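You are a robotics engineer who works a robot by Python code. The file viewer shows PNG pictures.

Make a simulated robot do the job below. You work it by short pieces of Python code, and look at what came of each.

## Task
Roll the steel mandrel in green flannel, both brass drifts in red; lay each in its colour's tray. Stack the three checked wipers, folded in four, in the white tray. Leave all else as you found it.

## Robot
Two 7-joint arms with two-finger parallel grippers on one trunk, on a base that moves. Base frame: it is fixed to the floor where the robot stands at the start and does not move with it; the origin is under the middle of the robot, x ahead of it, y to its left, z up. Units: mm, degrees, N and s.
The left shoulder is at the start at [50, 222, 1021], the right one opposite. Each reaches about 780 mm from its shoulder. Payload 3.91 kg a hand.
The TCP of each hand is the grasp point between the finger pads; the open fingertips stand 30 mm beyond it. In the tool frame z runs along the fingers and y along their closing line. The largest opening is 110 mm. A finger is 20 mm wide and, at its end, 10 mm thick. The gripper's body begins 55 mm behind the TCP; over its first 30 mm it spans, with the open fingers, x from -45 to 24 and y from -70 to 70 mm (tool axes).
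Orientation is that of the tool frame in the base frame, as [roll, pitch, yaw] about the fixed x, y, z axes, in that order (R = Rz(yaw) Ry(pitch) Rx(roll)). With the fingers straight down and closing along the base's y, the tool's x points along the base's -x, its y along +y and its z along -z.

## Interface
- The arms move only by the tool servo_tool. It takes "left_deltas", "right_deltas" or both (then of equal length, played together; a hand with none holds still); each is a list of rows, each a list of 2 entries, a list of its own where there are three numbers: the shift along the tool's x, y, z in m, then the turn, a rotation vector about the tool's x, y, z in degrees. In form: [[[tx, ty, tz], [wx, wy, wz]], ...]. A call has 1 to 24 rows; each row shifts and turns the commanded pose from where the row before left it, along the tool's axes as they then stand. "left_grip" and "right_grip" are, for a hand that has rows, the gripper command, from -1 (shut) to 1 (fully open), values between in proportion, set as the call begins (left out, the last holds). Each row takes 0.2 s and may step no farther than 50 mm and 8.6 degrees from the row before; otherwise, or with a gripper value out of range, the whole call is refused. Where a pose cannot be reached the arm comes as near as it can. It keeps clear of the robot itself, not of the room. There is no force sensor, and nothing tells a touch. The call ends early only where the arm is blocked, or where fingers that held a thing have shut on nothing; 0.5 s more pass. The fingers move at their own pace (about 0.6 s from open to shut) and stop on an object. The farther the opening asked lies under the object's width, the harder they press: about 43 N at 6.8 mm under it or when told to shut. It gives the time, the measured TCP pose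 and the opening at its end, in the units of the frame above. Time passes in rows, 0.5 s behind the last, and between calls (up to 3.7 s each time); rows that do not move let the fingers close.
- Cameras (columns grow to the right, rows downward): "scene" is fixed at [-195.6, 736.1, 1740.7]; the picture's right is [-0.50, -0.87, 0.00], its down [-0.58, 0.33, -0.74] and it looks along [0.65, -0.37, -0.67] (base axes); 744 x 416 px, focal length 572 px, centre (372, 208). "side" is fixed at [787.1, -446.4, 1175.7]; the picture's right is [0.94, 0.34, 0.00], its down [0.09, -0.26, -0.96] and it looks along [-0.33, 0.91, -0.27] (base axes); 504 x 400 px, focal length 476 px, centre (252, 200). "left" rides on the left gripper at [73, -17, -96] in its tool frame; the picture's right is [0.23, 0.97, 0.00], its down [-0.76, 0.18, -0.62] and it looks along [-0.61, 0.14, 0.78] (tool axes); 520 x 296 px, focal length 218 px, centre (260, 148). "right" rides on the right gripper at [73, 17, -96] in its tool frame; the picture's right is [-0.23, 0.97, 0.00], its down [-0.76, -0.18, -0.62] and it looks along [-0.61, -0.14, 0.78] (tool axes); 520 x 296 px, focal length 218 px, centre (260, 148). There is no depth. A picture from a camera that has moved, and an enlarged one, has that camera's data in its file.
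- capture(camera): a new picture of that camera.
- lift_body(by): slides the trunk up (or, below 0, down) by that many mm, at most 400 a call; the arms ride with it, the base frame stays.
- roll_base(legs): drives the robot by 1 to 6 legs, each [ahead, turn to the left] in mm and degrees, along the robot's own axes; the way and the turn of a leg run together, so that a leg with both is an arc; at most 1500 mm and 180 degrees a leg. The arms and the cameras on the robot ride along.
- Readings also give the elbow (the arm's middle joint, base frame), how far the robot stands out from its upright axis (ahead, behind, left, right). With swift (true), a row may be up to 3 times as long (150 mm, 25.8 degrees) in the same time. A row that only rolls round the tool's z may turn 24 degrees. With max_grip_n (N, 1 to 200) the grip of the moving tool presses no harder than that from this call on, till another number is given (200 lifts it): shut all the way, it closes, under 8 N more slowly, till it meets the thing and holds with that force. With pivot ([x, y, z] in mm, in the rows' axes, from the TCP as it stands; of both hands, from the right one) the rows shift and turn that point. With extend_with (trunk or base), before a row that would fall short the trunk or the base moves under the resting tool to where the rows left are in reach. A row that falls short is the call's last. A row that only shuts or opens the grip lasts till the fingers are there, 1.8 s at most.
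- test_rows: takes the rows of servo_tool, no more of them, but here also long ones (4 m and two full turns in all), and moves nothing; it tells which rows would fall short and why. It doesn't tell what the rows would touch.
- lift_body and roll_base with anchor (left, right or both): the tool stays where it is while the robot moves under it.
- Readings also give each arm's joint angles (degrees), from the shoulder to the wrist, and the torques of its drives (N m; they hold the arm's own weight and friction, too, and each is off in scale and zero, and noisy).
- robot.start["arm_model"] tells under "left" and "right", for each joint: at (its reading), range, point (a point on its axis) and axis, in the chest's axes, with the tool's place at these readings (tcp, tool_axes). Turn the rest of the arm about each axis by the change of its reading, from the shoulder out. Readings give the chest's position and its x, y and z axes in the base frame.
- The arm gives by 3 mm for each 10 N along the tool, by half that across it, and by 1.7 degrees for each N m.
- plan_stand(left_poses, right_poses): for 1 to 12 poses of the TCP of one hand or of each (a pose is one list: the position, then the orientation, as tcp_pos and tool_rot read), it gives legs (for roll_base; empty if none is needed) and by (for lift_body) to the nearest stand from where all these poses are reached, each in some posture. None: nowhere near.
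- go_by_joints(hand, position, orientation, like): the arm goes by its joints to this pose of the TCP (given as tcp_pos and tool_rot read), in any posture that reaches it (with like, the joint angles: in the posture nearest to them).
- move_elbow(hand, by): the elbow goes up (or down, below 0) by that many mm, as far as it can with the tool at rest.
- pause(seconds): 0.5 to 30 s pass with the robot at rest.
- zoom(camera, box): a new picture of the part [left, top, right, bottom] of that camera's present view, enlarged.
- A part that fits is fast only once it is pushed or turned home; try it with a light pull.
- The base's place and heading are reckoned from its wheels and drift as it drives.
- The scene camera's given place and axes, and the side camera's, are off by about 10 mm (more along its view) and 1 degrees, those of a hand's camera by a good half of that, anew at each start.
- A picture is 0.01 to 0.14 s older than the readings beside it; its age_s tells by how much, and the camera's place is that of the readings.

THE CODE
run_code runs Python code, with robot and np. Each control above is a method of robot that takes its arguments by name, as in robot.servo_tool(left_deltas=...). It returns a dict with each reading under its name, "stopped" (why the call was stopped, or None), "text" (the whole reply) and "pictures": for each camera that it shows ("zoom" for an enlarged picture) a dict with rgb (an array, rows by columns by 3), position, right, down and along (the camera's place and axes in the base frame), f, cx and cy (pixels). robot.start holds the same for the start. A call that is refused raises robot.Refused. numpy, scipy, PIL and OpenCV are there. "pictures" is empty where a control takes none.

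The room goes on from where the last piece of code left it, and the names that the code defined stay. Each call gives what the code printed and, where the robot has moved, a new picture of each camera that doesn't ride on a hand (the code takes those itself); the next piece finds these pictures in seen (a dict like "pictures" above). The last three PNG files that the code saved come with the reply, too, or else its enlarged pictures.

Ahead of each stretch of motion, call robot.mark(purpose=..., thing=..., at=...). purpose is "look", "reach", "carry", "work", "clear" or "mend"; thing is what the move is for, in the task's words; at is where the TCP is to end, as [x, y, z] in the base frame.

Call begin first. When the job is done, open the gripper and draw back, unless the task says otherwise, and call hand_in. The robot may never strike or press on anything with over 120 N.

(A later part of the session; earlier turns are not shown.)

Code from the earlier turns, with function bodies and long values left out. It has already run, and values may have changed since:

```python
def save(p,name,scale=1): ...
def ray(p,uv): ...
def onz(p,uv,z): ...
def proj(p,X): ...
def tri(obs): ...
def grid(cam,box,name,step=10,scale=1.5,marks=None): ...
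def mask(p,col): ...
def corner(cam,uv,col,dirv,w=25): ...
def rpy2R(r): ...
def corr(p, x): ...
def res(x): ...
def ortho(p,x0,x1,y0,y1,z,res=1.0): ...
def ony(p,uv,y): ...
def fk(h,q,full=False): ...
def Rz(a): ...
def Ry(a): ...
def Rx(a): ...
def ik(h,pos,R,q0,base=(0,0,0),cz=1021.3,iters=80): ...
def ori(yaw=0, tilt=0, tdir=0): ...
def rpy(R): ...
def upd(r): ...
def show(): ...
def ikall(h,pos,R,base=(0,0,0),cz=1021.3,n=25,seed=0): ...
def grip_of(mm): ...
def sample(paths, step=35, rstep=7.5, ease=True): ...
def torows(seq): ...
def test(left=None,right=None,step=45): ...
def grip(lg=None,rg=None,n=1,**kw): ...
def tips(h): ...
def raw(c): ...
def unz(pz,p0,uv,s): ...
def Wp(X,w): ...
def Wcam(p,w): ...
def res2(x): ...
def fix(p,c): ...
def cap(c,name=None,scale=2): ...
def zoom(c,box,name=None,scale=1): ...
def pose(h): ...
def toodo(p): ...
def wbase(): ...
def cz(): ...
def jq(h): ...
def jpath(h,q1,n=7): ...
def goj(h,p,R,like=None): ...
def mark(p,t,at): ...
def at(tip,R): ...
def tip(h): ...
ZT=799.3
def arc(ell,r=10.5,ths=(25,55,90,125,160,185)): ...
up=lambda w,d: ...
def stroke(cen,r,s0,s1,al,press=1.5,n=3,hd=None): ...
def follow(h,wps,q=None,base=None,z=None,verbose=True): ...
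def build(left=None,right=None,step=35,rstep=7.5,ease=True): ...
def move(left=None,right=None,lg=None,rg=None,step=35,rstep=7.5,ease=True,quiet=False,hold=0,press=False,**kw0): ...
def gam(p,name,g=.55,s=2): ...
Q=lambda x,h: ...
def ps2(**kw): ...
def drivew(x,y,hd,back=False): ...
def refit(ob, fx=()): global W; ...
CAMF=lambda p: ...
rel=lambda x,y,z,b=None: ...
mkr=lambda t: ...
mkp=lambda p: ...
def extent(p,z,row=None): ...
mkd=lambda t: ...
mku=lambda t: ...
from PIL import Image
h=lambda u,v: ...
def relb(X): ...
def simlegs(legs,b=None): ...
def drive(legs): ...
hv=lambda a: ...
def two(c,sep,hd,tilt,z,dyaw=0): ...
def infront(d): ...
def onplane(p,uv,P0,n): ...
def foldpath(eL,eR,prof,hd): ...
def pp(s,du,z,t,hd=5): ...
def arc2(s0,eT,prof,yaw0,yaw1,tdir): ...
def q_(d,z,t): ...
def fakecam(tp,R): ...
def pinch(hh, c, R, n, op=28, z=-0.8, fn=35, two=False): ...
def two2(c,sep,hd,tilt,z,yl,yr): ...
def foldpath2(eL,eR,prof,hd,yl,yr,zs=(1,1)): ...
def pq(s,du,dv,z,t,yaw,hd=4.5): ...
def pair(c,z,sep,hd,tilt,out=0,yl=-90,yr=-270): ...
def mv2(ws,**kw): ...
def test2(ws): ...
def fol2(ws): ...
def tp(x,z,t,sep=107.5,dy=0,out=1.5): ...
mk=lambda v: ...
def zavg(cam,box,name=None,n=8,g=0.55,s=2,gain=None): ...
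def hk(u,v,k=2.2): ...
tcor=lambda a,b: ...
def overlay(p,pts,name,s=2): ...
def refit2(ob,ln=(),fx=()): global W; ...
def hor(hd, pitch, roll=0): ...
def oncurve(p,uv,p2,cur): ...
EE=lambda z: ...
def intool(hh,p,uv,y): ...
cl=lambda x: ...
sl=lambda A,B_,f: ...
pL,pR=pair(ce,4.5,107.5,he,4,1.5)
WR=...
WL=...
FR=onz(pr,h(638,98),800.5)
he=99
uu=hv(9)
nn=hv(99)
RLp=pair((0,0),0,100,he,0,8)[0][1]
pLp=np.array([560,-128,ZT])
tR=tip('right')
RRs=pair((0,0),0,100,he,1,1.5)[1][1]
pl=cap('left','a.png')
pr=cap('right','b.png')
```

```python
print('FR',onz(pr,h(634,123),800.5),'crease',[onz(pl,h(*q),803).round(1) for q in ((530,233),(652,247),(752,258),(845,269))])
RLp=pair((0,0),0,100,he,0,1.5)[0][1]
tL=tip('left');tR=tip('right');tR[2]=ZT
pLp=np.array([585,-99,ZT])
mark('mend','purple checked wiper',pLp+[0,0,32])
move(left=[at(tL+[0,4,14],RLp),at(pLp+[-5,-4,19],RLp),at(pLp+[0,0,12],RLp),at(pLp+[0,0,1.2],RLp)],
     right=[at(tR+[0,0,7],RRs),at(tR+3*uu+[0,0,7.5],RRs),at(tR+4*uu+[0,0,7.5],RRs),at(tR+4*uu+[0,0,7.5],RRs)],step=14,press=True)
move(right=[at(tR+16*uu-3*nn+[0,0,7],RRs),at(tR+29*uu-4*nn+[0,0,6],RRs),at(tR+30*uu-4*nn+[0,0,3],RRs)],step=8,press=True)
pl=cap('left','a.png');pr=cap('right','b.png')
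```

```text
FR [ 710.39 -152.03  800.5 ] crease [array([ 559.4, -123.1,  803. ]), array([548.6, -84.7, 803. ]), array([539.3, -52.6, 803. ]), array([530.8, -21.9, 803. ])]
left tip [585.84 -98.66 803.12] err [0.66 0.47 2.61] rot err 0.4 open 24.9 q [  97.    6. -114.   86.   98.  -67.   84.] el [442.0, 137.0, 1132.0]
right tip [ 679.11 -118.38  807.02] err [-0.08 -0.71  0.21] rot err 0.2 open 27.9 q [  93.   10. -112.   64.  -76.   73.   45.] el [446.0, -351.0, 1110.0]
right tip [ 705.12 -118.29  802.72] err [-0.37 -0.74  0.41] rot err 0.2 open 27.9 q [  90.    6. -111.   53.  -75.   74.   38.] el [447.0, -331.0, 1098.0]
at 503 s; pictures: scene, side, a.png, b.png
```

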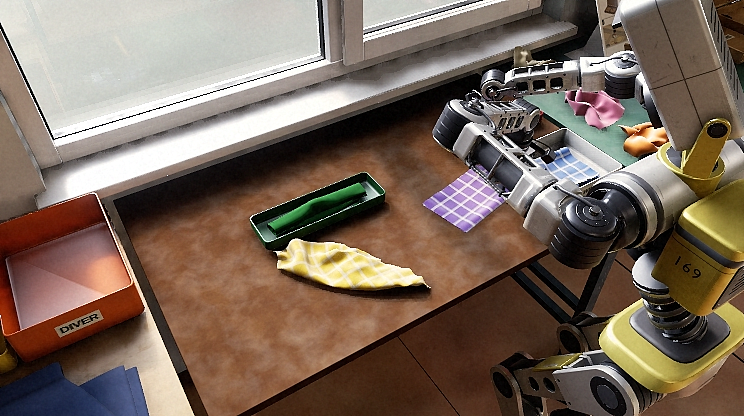

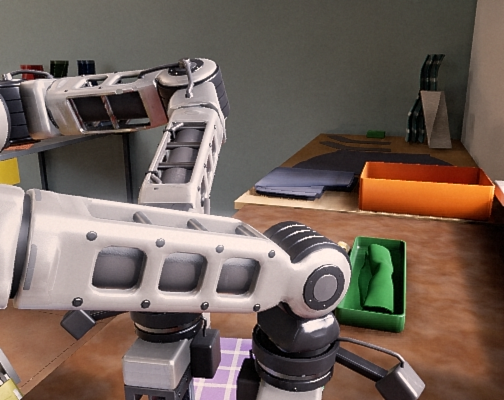

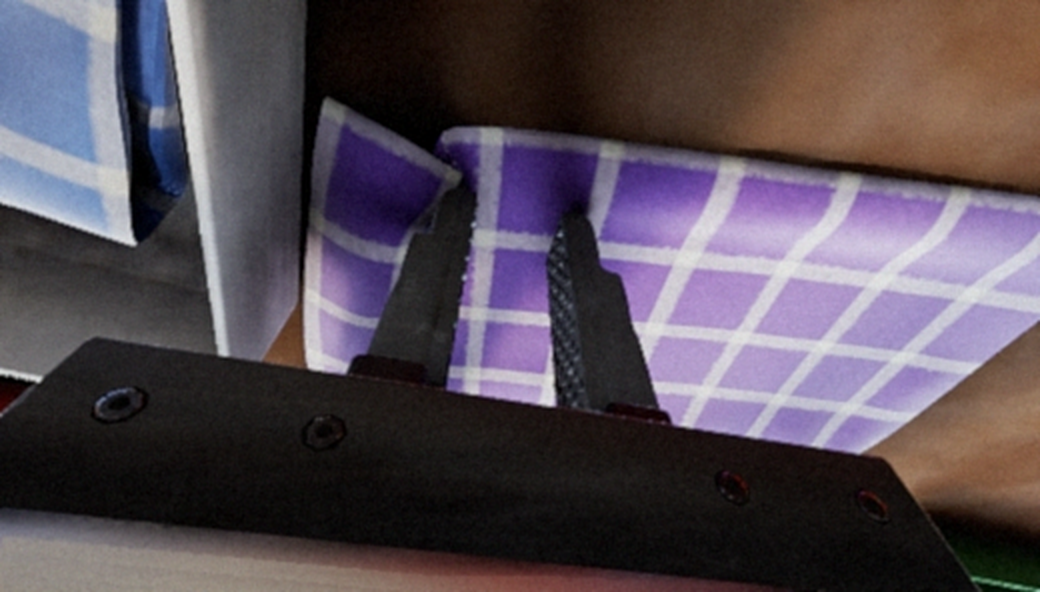

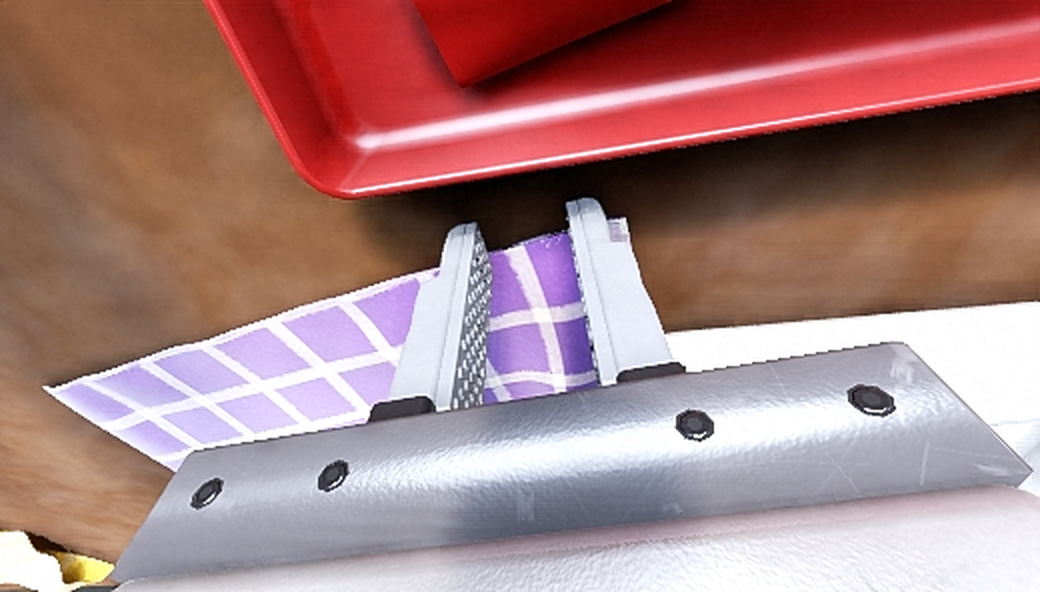

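```python
dv=np.array([-55,52,0.])
cL=pLp+[0,0,2.6];cR=tR+30*uu-4*nn+[0,0,2.6]
mark('mend','purple checked wiper',cL+dv+[0,0,30])
move(left=[at(cL+dv*.3+[4,6,0],RLp),at(cL+dv,RLp)],right=[at(cR+dv*.3+[4,6,0],RRs),at(cR+dv,RRs)],step=14,press=True)
pl=cap('left','a.png');pr=cap('right','b.png')
```

```text
left tip [530.53 -46.86 802.61] err [0.36 0.21 0.71] rot err 0.4 open 24.9 q [ 101.   16. -118.  107.   92.  -63.   94.] el [431.0, 192.0, 1150.0]
right tip [651.02 -66.24 802.61] err [ 0.42 -0.66  0.71] rot err 0.2 open 27.9 q [  92.    3. -111.   65.  -77.   72.   52.] el [447.0, -319.0, 1107.0]
at 505 s; pictures: scene, side, a.png, b.png
```

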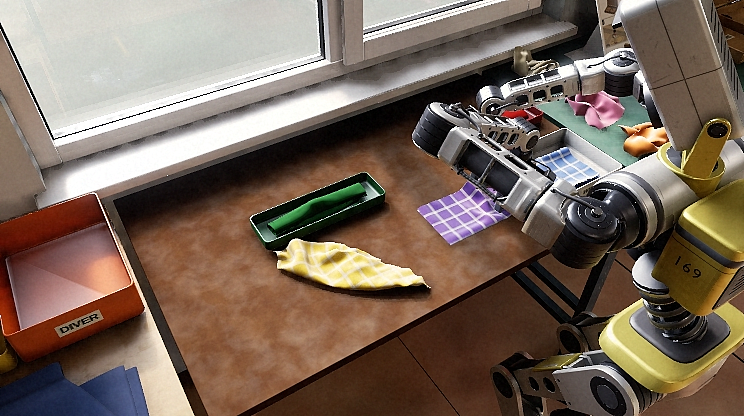

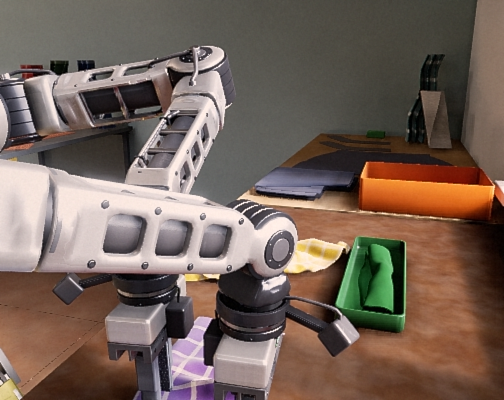

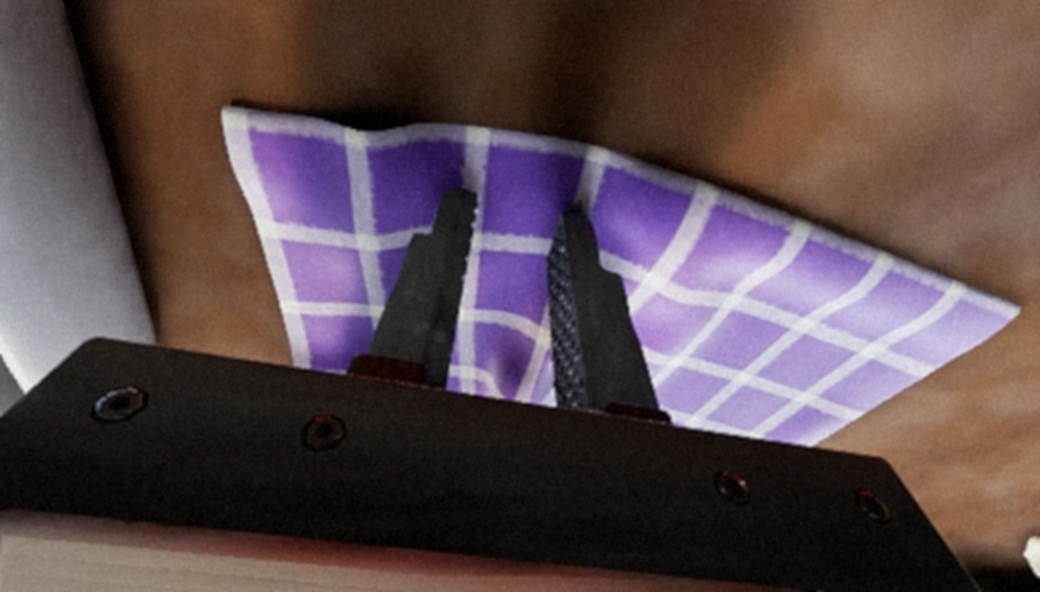

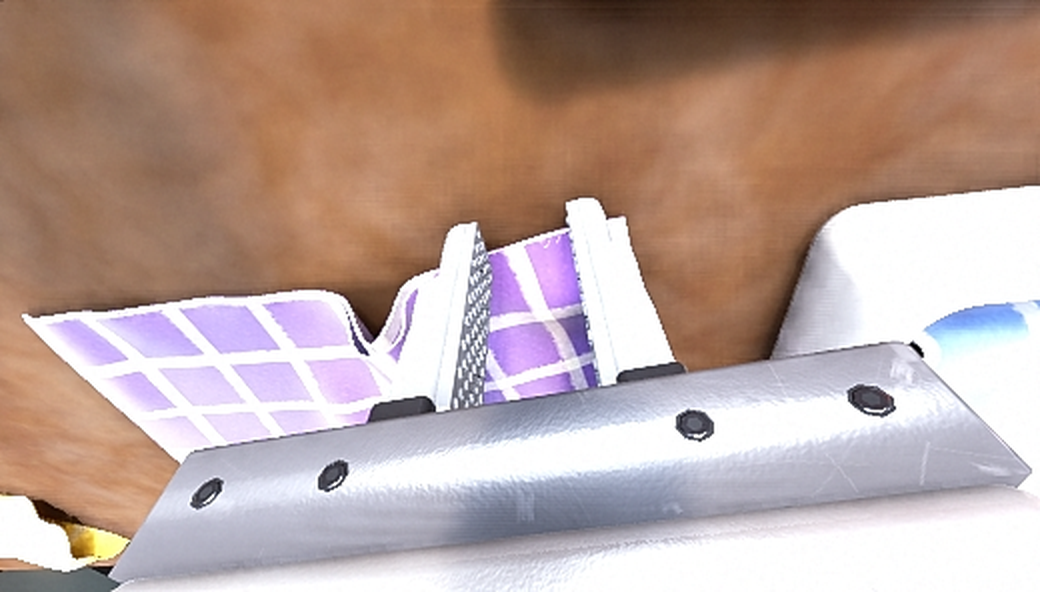

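```python
NR=onz(pl,h(222,108),802);print(NR,[onz(pl,h(*q),802).round(1) for q in ((262,240),(279,305),(293,365))],onz(pr,h(627,220),801))
FR=onz(pr,h(627,220),801)
uu=(FR-NR)*[1,1,0];Lw=np.linalg.norm(uu);uu/=Lw;he=np.degrees(np.arctan2(uu[1],uu[0]))+90;nn=hv(he);print(he,Lw)
ce=(FR+NR)/2+10*nn
pL,pR=pair(ce,17,107.5,he,4,1.5)
mark('reach','purple checked wiper',pL[0])
move(left=[at(tip('left')+[0,0,13],RLp),at(tip('left')+[3,-20,19],RLp),pL],right=[at(tip('right')+[0,0,10],RRs),at(tip('right')+[-2,-8,15],RRs),pR],lg=None,step=16,hold=1)
pl=cap('left','a.png');pr=cap('right','b.png')
```

```text
[ 526.15 -132.77  802.  ] [array([ 567.1, -122.1,  802. ]), array([ 595.7, -115.7,  802. ]), array([ 630. , -108.7,  802. ])] [ 655.41 -100.18  801.  ]
104.15151917034993 133.3040682920717
left tip [ 536.53 -119.66  816.88] err [0.07 0.31 0.58] rot err 0.5 open 24.9 q [ 100.    1. -114.   92.   99.  -71.   99.] el [440.0, 111.0, 1148.0]
right tip [640.47 -94.   815.58] err [-0.11 -0.34 -0.72] rot err 0.4 open 27.9 q [  94.   12. -110.   75.  -77.   70.   49.] el [445.0, -362.0, 1118.0]
at 507 s; pictures: scene, side, a.png, b.png
```

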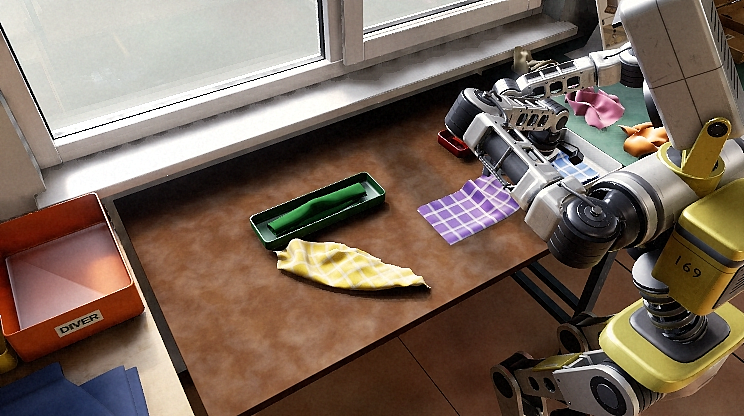

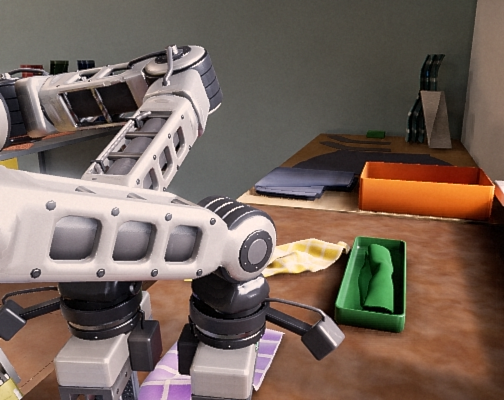

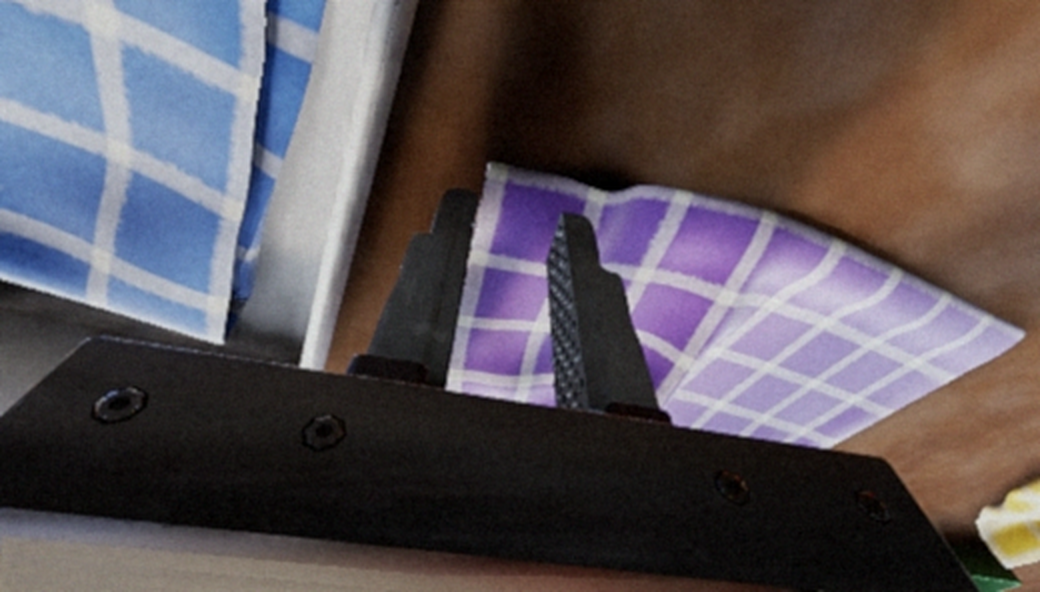

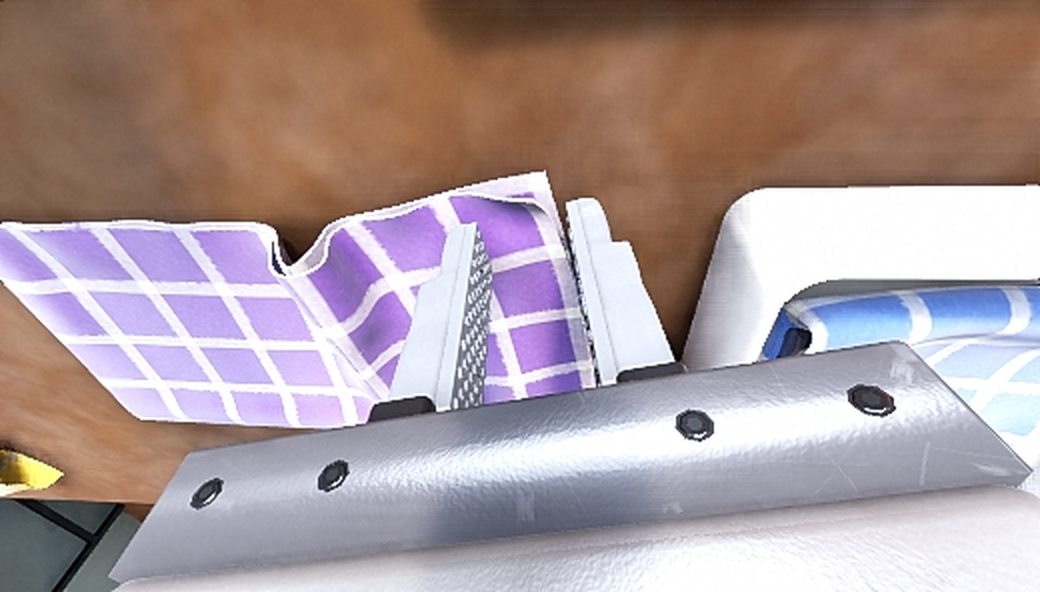

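```python
FR=onz(pr,h(546,171),801);NR=onz(pl,h(487,163),802.5);print(FR,NR,onz(pr,h(567,245),802),onz(pl,h(469,255),802))
uu=(FR-NR)*[1,1,0];Lw=np.linalg.norm(uu);uu/=Lw;he=np.degrees(np.arctan2(uu[1],uu[0]))+90;nn=hv(he);print(he,Lw)
ce=(FR+NR)/2+10.5*nn
mark('reach','purple checked wiper',pair(ce,0,107.5,he,4,1.5)[0][0])
mv2([pair(ce,8,107.5,he,4,1.5),pair(ce,-0.3,107.5,he,4,1.5)],lg=28,step=8,press=True)
pl=zavg('left',[190,60,340,180],'a.png',n=4,s=2.2);pr=zavg('right',[190,60,340,180],'b.png',n=2,s=2.2,g=1.3,gain=1)
```

```text
[ 658.66 -100.21  801.  ] [ 526.12 -134.42  802.5 ] [ 630.35 -109.5   802.  ] [ 562.17 -125.44  802.  ]
104.47330609372436 136.87772212827952
left tip [ 537.76 -120.45  801.68] err [-0.01  0.12  2.68] rot err 0.1 open 27.5 q [  98.    0. -115.   90.   98.  -70.   99.] el [441.0, 107.0, 1137.0]
right tip [641.82 -93.98 801.69] err [ 0.03 -0.32  2.68] rot err 0.2 open 28.2 q [  92.   11. -110.   73.  -78.   70.   47.] el [445.0, -359.0, 1109.0]
at 508 s; pictures: scene, side, a.png, b.png
```

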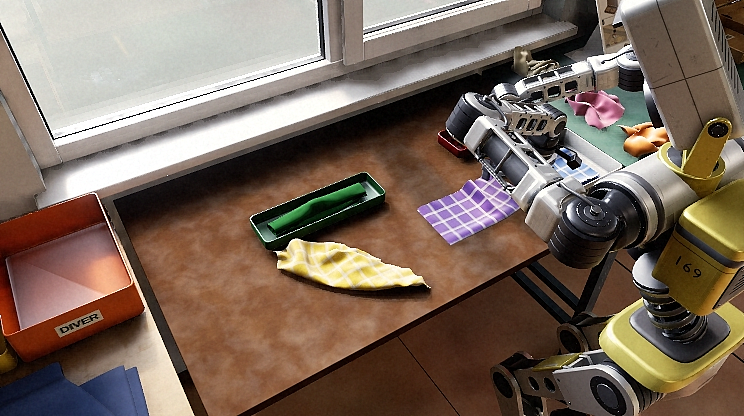

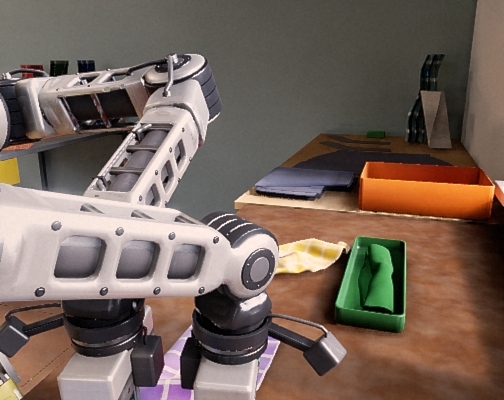

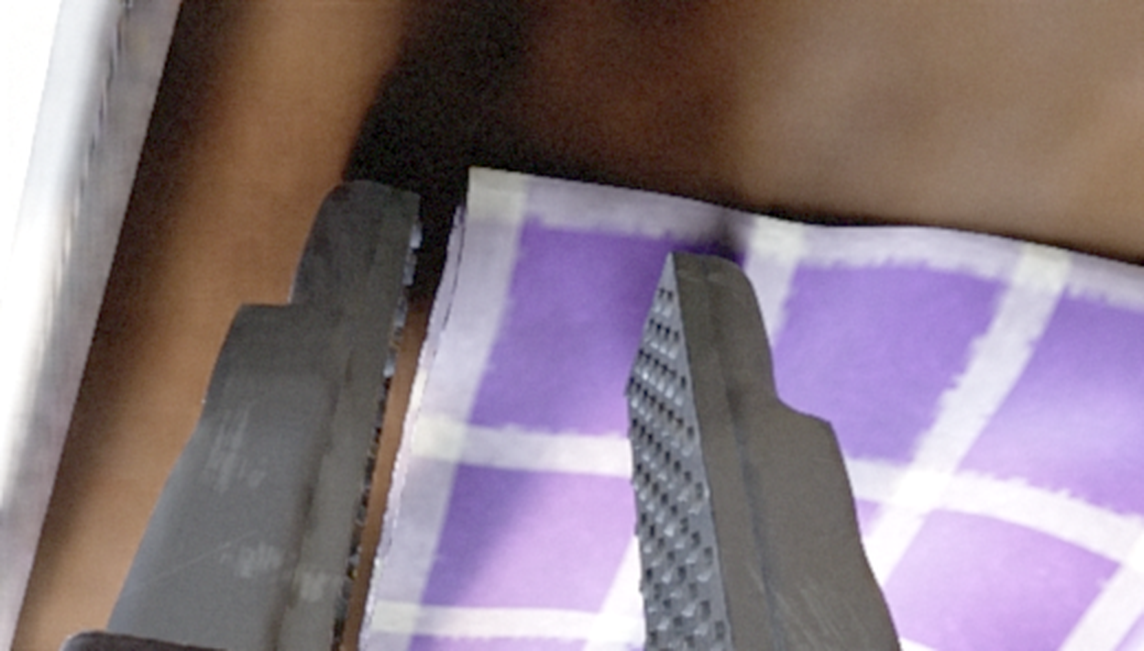

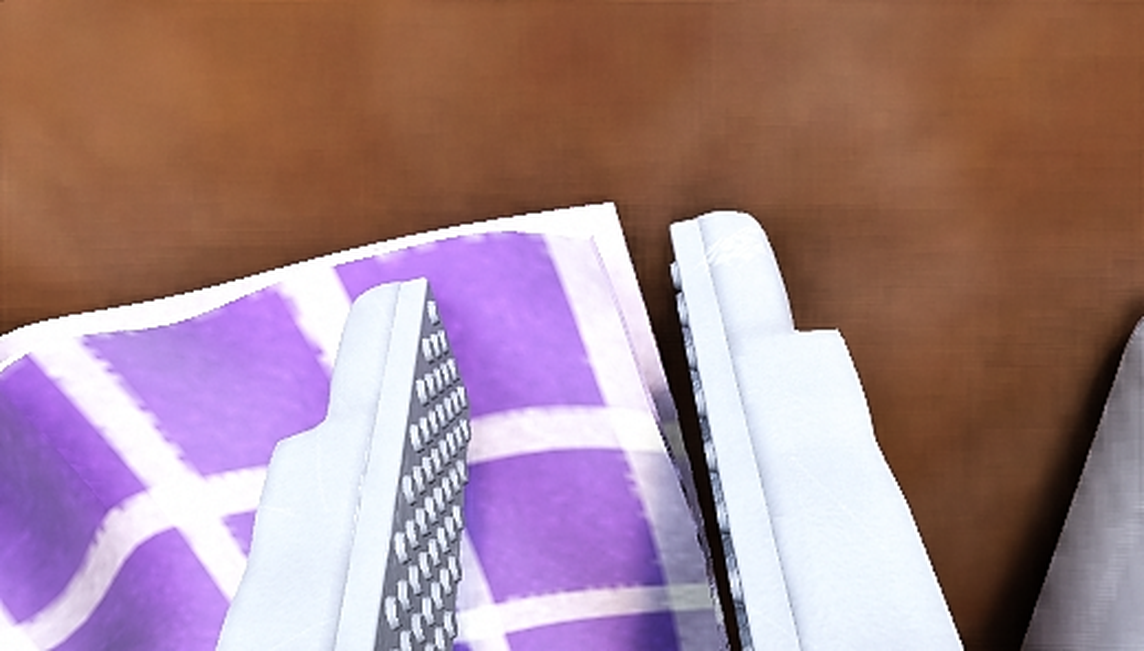

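```python
mv2([pair(ce+6*nn,-0.3,107.5,he,4,1.5)],lg=15,rg=16,press=True,ease=False,hold=1,quiet=True)
pl=zavg('left',[190,60,340,180],None,n=2);pr=zavg('right',[190,60,340,180],None,n=1,g=1.3,gain=1)
Image.fromarray(np.hstack([pl['rgb'],pr['rgb']])).save('c.png')
mv2([pair(ce+11*nn,-0.3,107.5,he,4,1.5)],lg=0,rg=0,press=True,ease=False,hold=3,max_grip_n=35)
mark('carry','purple checked wiper',pair(ce+18*nn,45,107.5,he,4,1.5)[0][0])
mv2([pair(ce+16*nn,45,107.5,he,4,1.5)],step=18)
pl=zavg('left',[160,40,420,200],'a.png',n=3,s=2.2);pr=zavg('right',[110,40,370,200],'b.png',n=2,s=2.2,g=1.2,gain=1)
```

```text
left tip [ 535.57 -111.22  801.88] err [ 0.52 -1.2   2.88] rot err 0.2 open 1.8 q [  98.    2. -115.   93.   97.  -69.  100.] el [442.0, 117.0, 1139.0]
right tip [639.09 -83.31 802.09] err [ 0.01 -0.36  3.08] rot err 0.4 open 1.8 q [  92.   10. -110.   73.  -78.   70.   48.] el [446.0, -351.0, 1108.0]
left tip [ 533.39 -105.2   844.08] err [-0.33 -0.11 -0.22] rot err 0.1 open 1.8 q [ 104.    4. -112.   96.  101.  -73.   99.] el [437.0, 129.0, 1165.0]
right tip [637.55 -77.98 844.59] err [-0.22  0.15  0.28] rot err 0.3 open 1.8 q [  98.   10. -109.   74.  -74.   73.   48.] el [444.0, -351.0, 1134.0]
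at 511 s; pictures: scene, side, c.png, a.png, b.png
```

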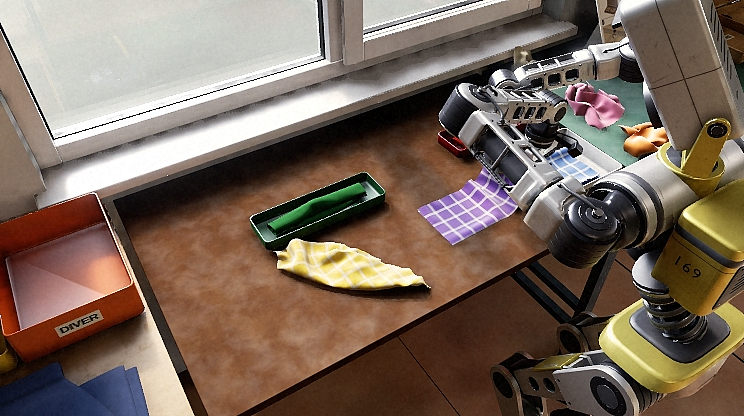

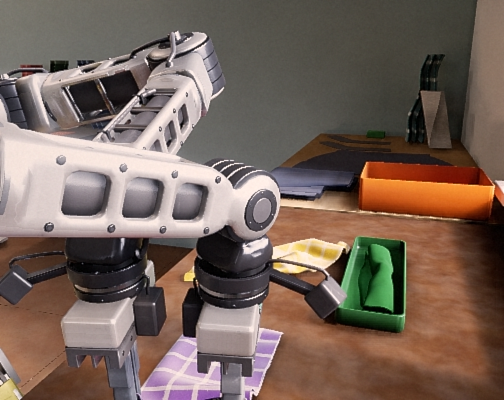

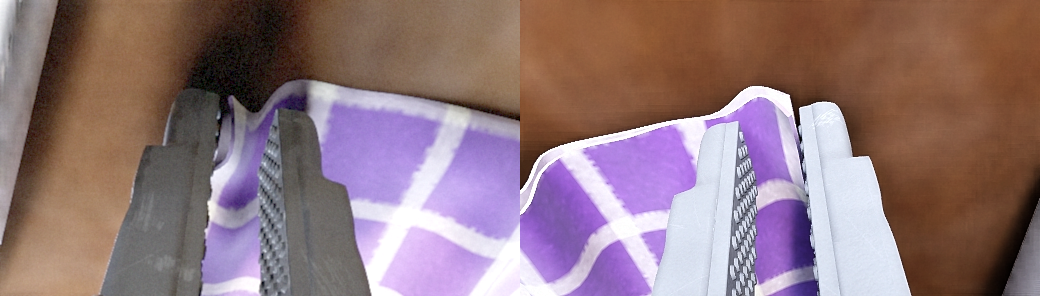

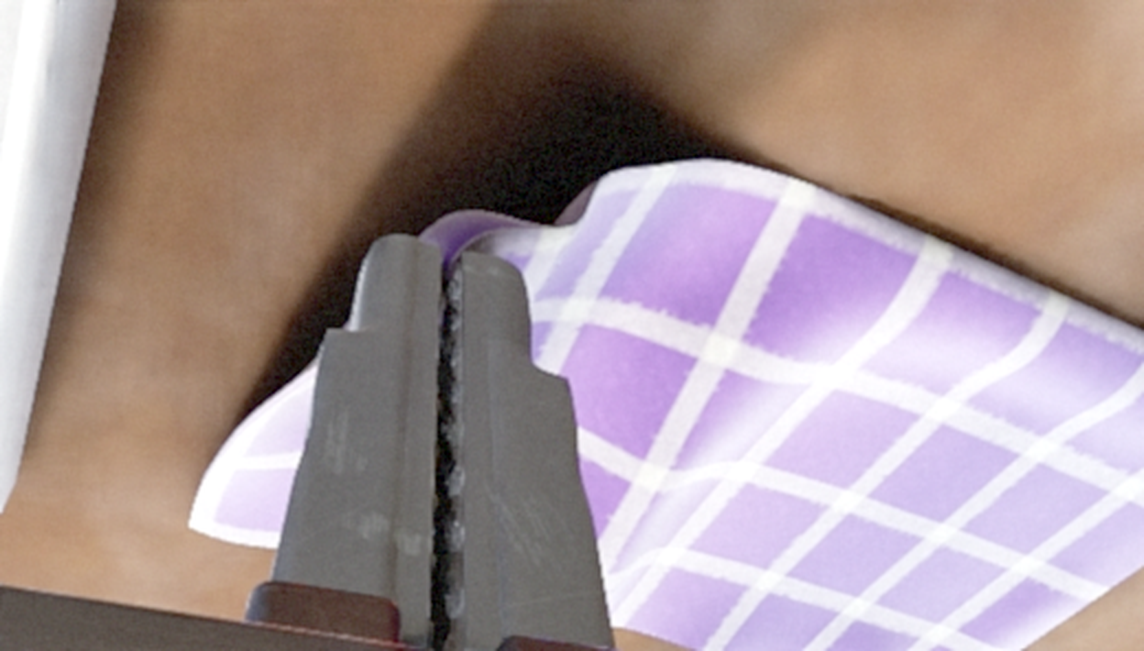

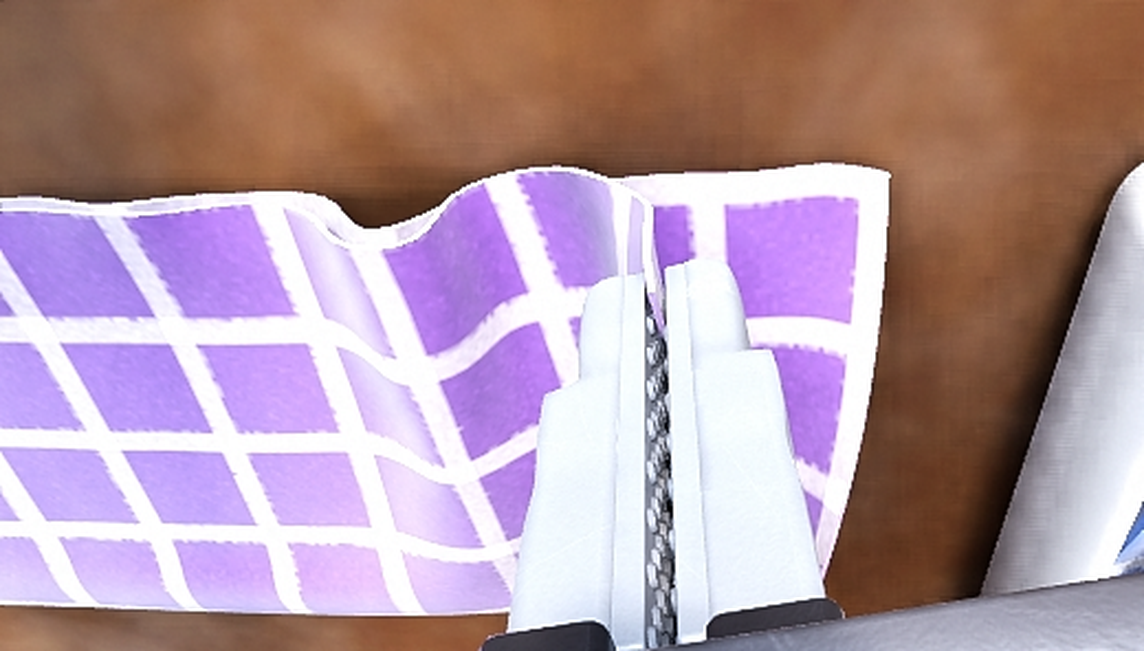

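```python
print([onz(pr,hk(*q),801).round(1) for q in ((890,172),(881,335),(858,490),(820,590),(708,172))],FR,tip('right'))
pr0=cap('right');ortho(pr0,500,700,-170,160,802,res=.3).save('a.png')
zavg('scene',[430,160,540,235],'b.png',n=3,s=1.6,g=1,gain=1);zavg('left',[190,70,320,170],'c.png',n=6,s=2.2,g=.8);
```

```text
[array([ 647.1, -119.6,  801. ]), array([ 609.6, -125.2,  801. ]), array([ 562.3, -128.5,  801. ]), array([ 522.3, -124.8,  801. ]), array([645.2, -84.5, 801. ])] [ 658.66 -100.21  801.  ] [637.55 -77.98 844.59]
at 511 s; pictures: a.png, b.png, c.png
```

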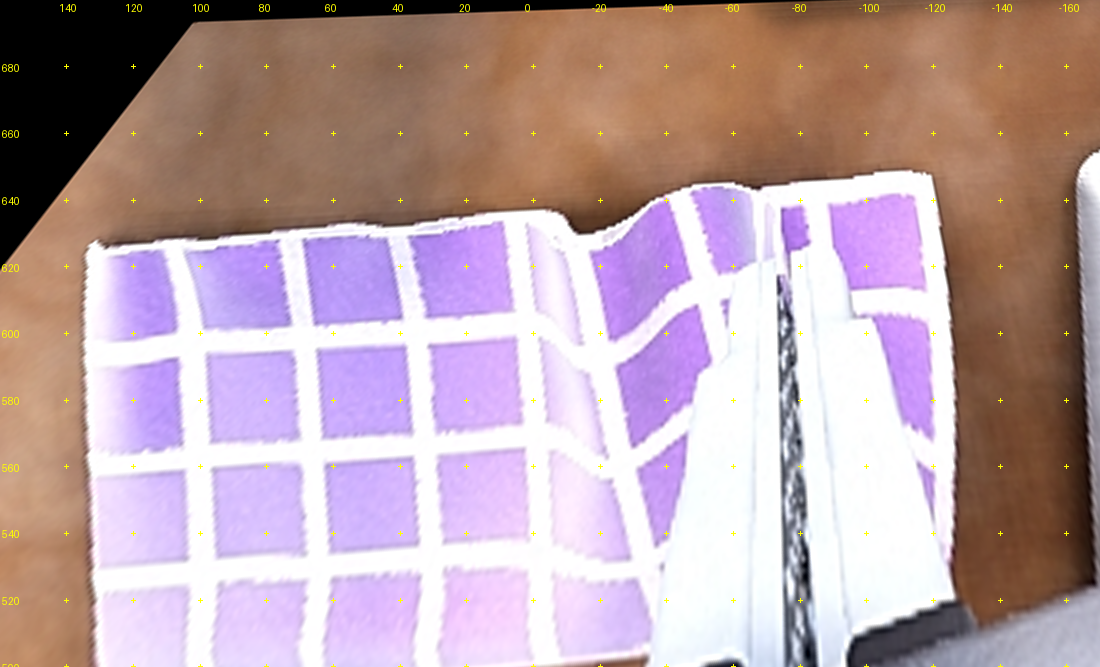

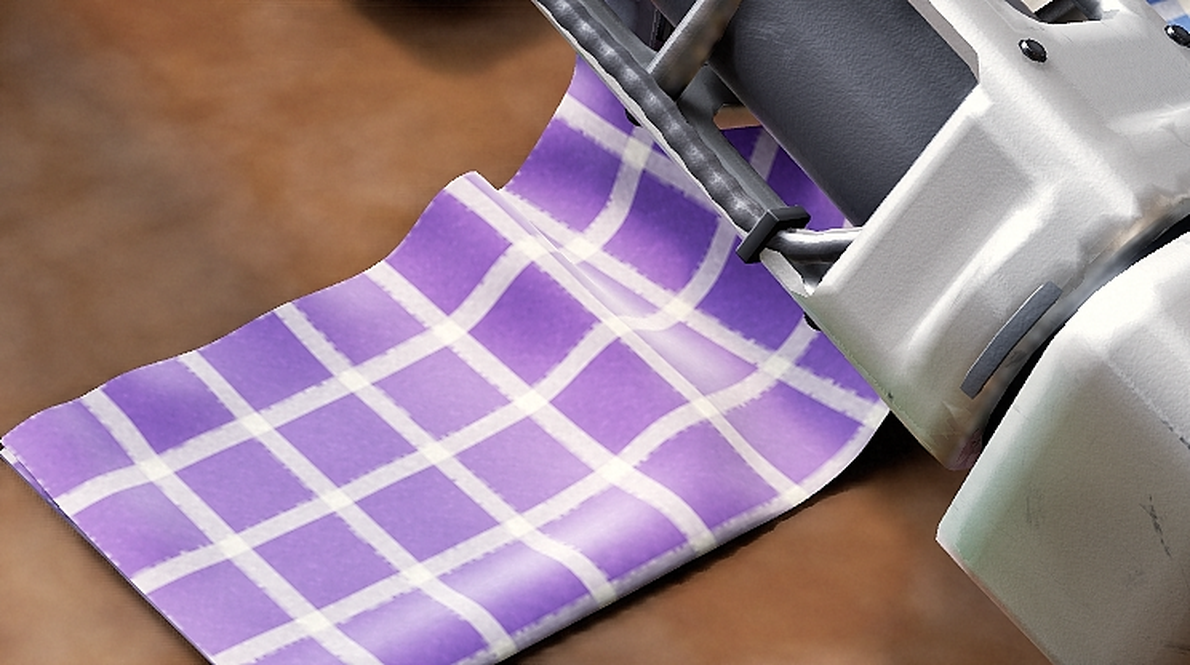

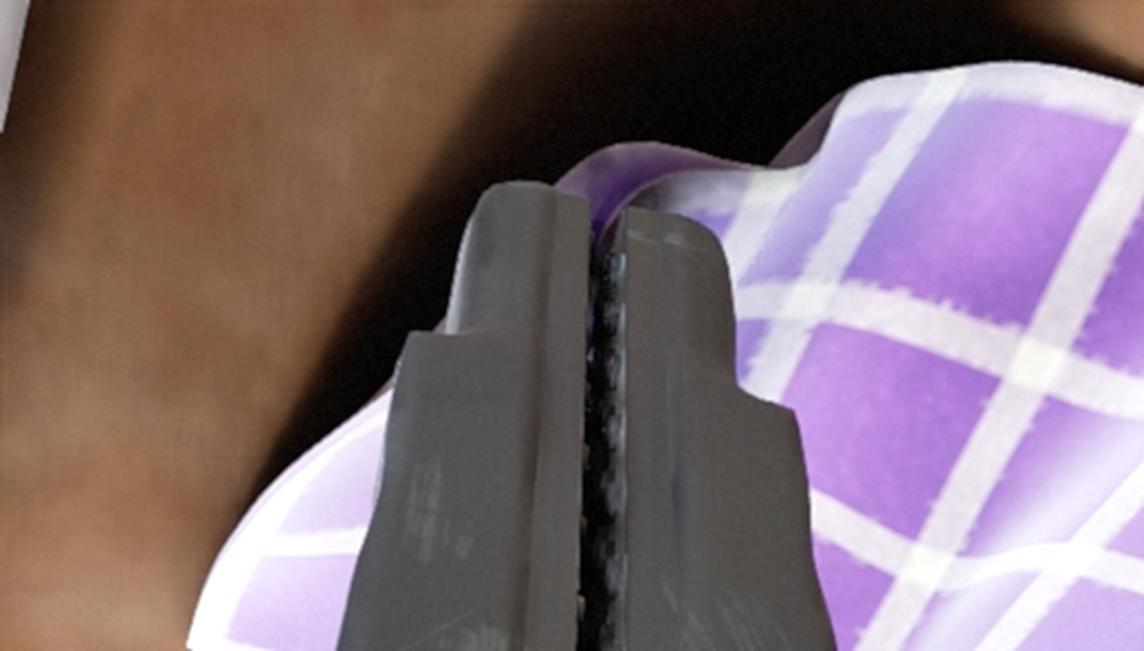

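```python
he=97;uu=hv(7);nn=hv(97);FRb=np.array([647,-120,ZT])
cRt=FRb-14*uu+19*nn;ce2=cRt-53.75*uu
mark('mend','purple checked wiper',cRt+[0,0,40])
mv2([pair(ce2+8*nn+2*uu,28,107.5,he+2,5,1.5),pair(ce2,10,107.5,he,7,1.5)],step=12)
def rp(c,z,t): return at([c[0],c[1],ZT+z],pair((0,0),0,100,he,t,0.3)[1][1])
move(right=[rp(cRt-8.5*nn,12,5.5)],rg=28,step=5,hold=1)
pr=zavg('right',[130,40,390,200],'a.png',n=2,s=2.2,g=1.3,gain=1);pl=zavg('left',[160,40,420,200],'b.png',n=3,s=2.2)
```

```text
left tip [ 523.9  -116.    809.41] err [-0.1   0.12  0.13] rot err 0.4 open 1.8 q [ 100.   -0. -114.   93.   98.  -72.   94.] el [440.0, 104.0, 1144.0]
right tip [ 630.13 -103.34  808.82] err [-0.63 -0.39 -0.47] rot err 0.3 open 1.8 q [  95.   16. -112.   81.  -76.   66.   56.] el [441.0, -384.0, 1119.0]
right tip [ 632.77 -111.51  812.05] err [ 0.92 -0.39  0.74] rot err 0.3 open 27.7 q [  96.   17. -112.   82.  -78.   66.   57.] el [439.0, -389.0, 1124.0]
at 513 s; pictures: scene, side, a.png, b.png
```

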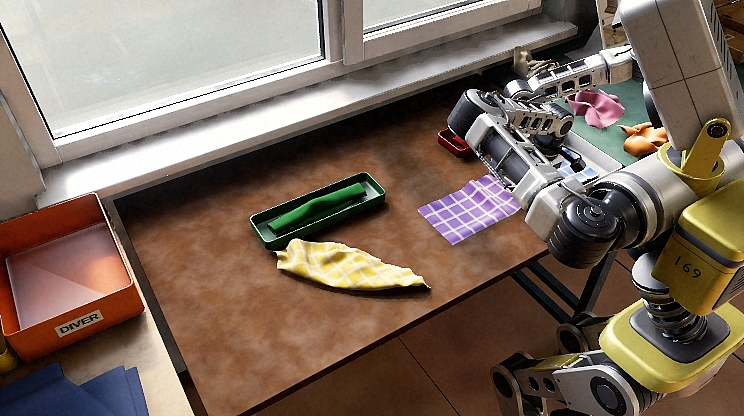

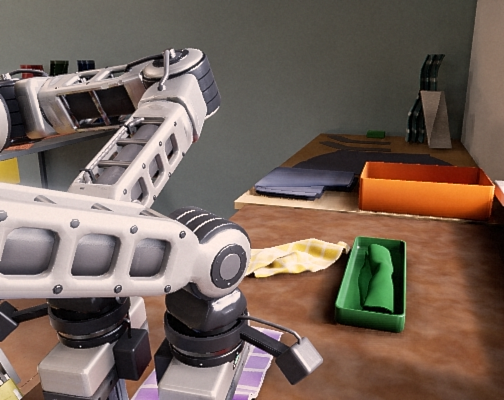

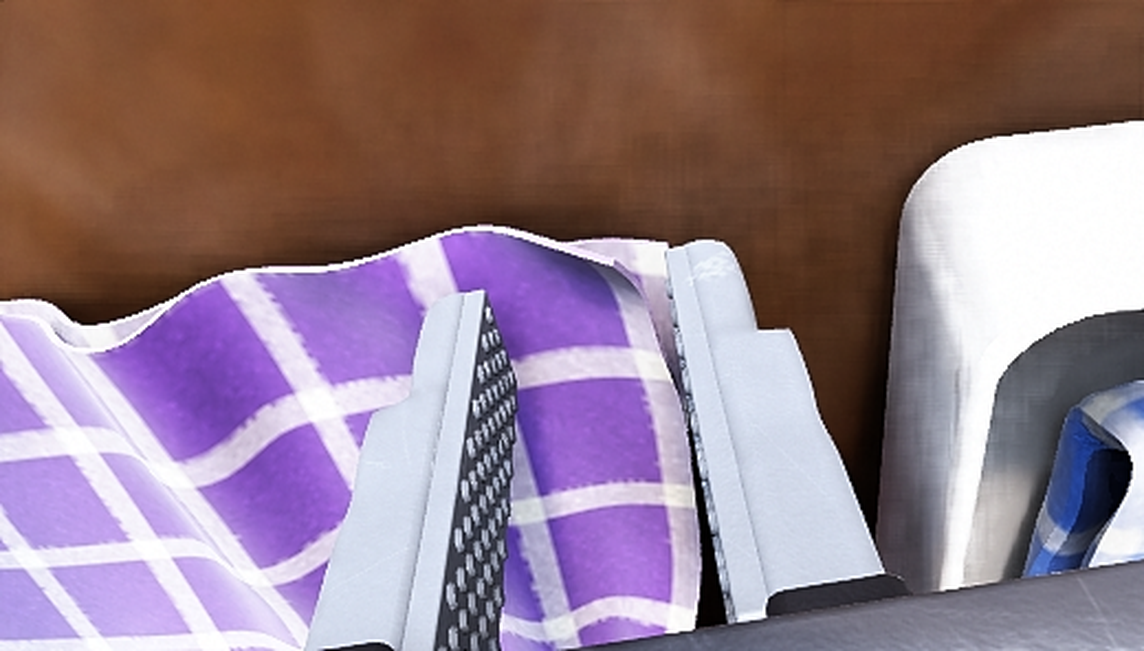

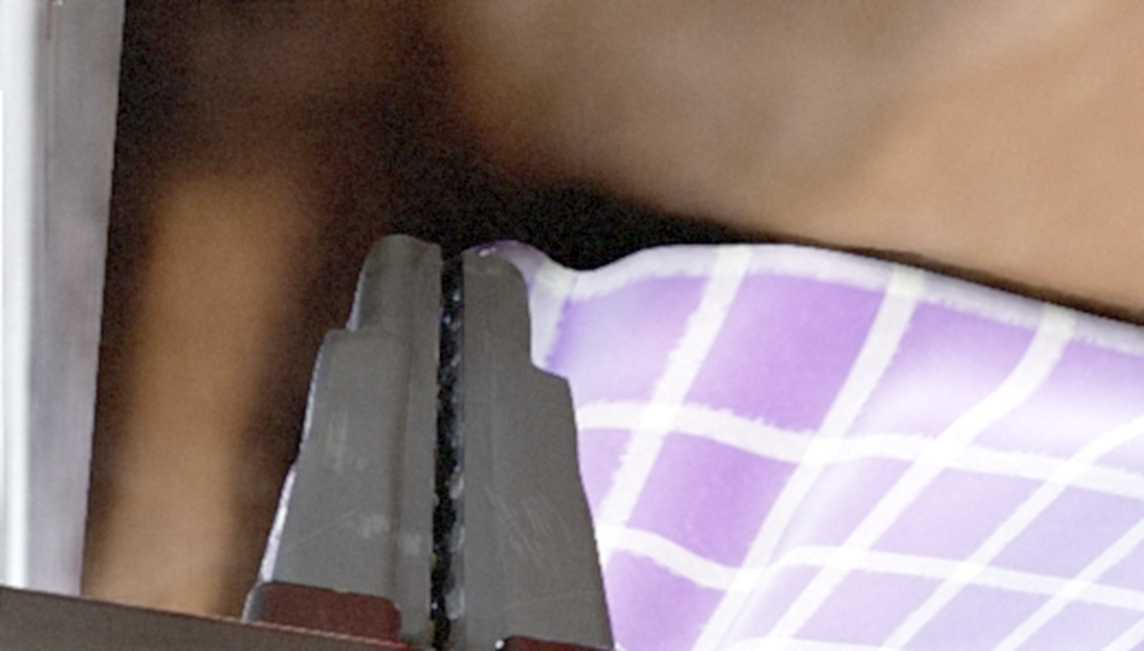

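```python
print([onz(pr,hk(*q),801).round(1) for q in ((667,243),(690,440),(699,520),(697,600),(615,265),(650,320))]);print(tips('right'))
prz=zavg('right',[255,80,315,180],'a.png',n=3,s=2.2,g=1.6,gain=1)
```

```text
[array([ 641.4, -126. ,  801. ]), array([ 598.8, -128.8,  801. ]), array([ 576.8, -130.1,  801. ]), array([ 551. , -129.2,  801. ]), array([ 637.8, -117.1,  801. ]), array([ 626.6, -122.4,  801. ])]
{'r+1+1': array([ 644.39, -123.96,  810.62]), 'r+1-1': array([641.01, -96.61, 813.42]), 'r-1+1': array([ 624.54, -126.42,  810.69]), 'r-1-1': array([621.16, -99.07, 813.49])}
at 513 s; pictures: a.png
```

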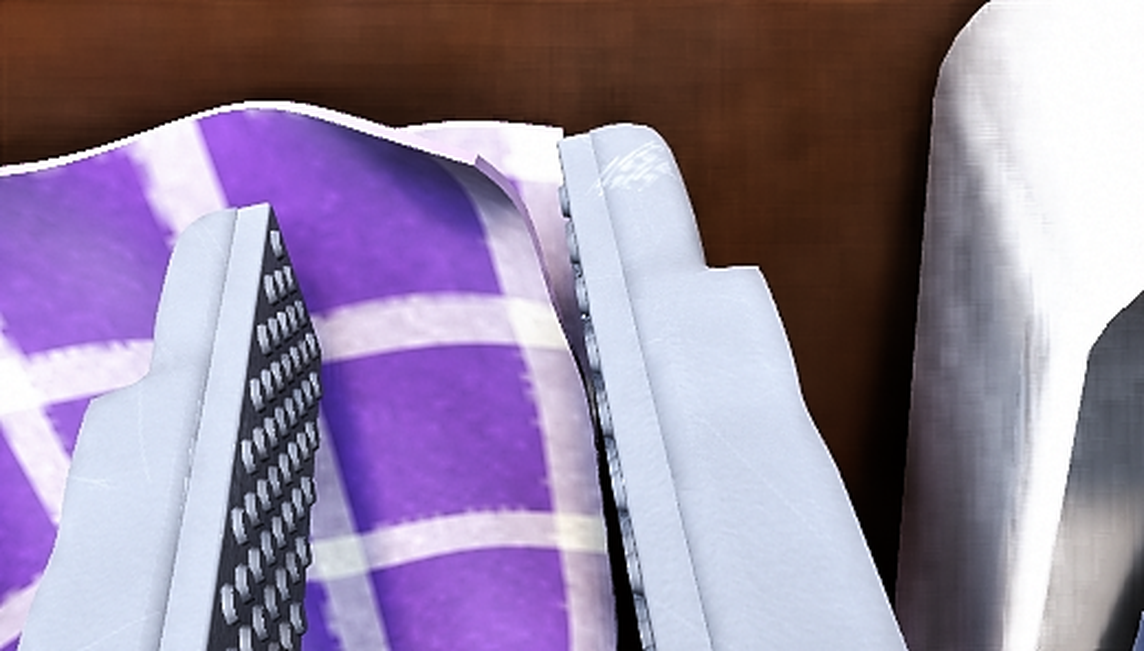

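```python
he=95;uu=hv(5);nn=hv(95);FRb=np.array([641.4,-126,ZT])
c0=FRb-11.5*uu+11*nn
move(right=[rp(c0,9,5.5),rp(c0,-0.8,5.5)],step=6,press=True)
pa=zavg('right',[215,80,315,160],None,n=1,g=1.5,gain=1)
move(right=[rp(c0+4.5*nn,-0.8,7.5)],rg=19,press=True,ease=False,hold=1)
pb=zavg('right',[215,80,315,160],None,n=1,g=1.5,gain=1)
Image.fromarray(np.vstack([pa['rgb'],pb['rgb']])).resize((1040,1184)).save('a.png')
```

```text
right tip [ 629.3  -116.04  801.92] err [0.3  0.16 3.44] rot err 0.3 open 27.7 q [  95.   17. -113.   83.  -79.   65.   60.] el [439.0, -391.0, 1120.0]
right tip [ 629.83 -115.79  801.89] err [ 1.11 -3.67  3.46] rot err 1.2 open 19.6 q [  95.   18. -113.   84.  -79.   64.   60.] el [438.0, -394.0, 1118.0]
at 515 s; pictures: scene, side, a.png
```

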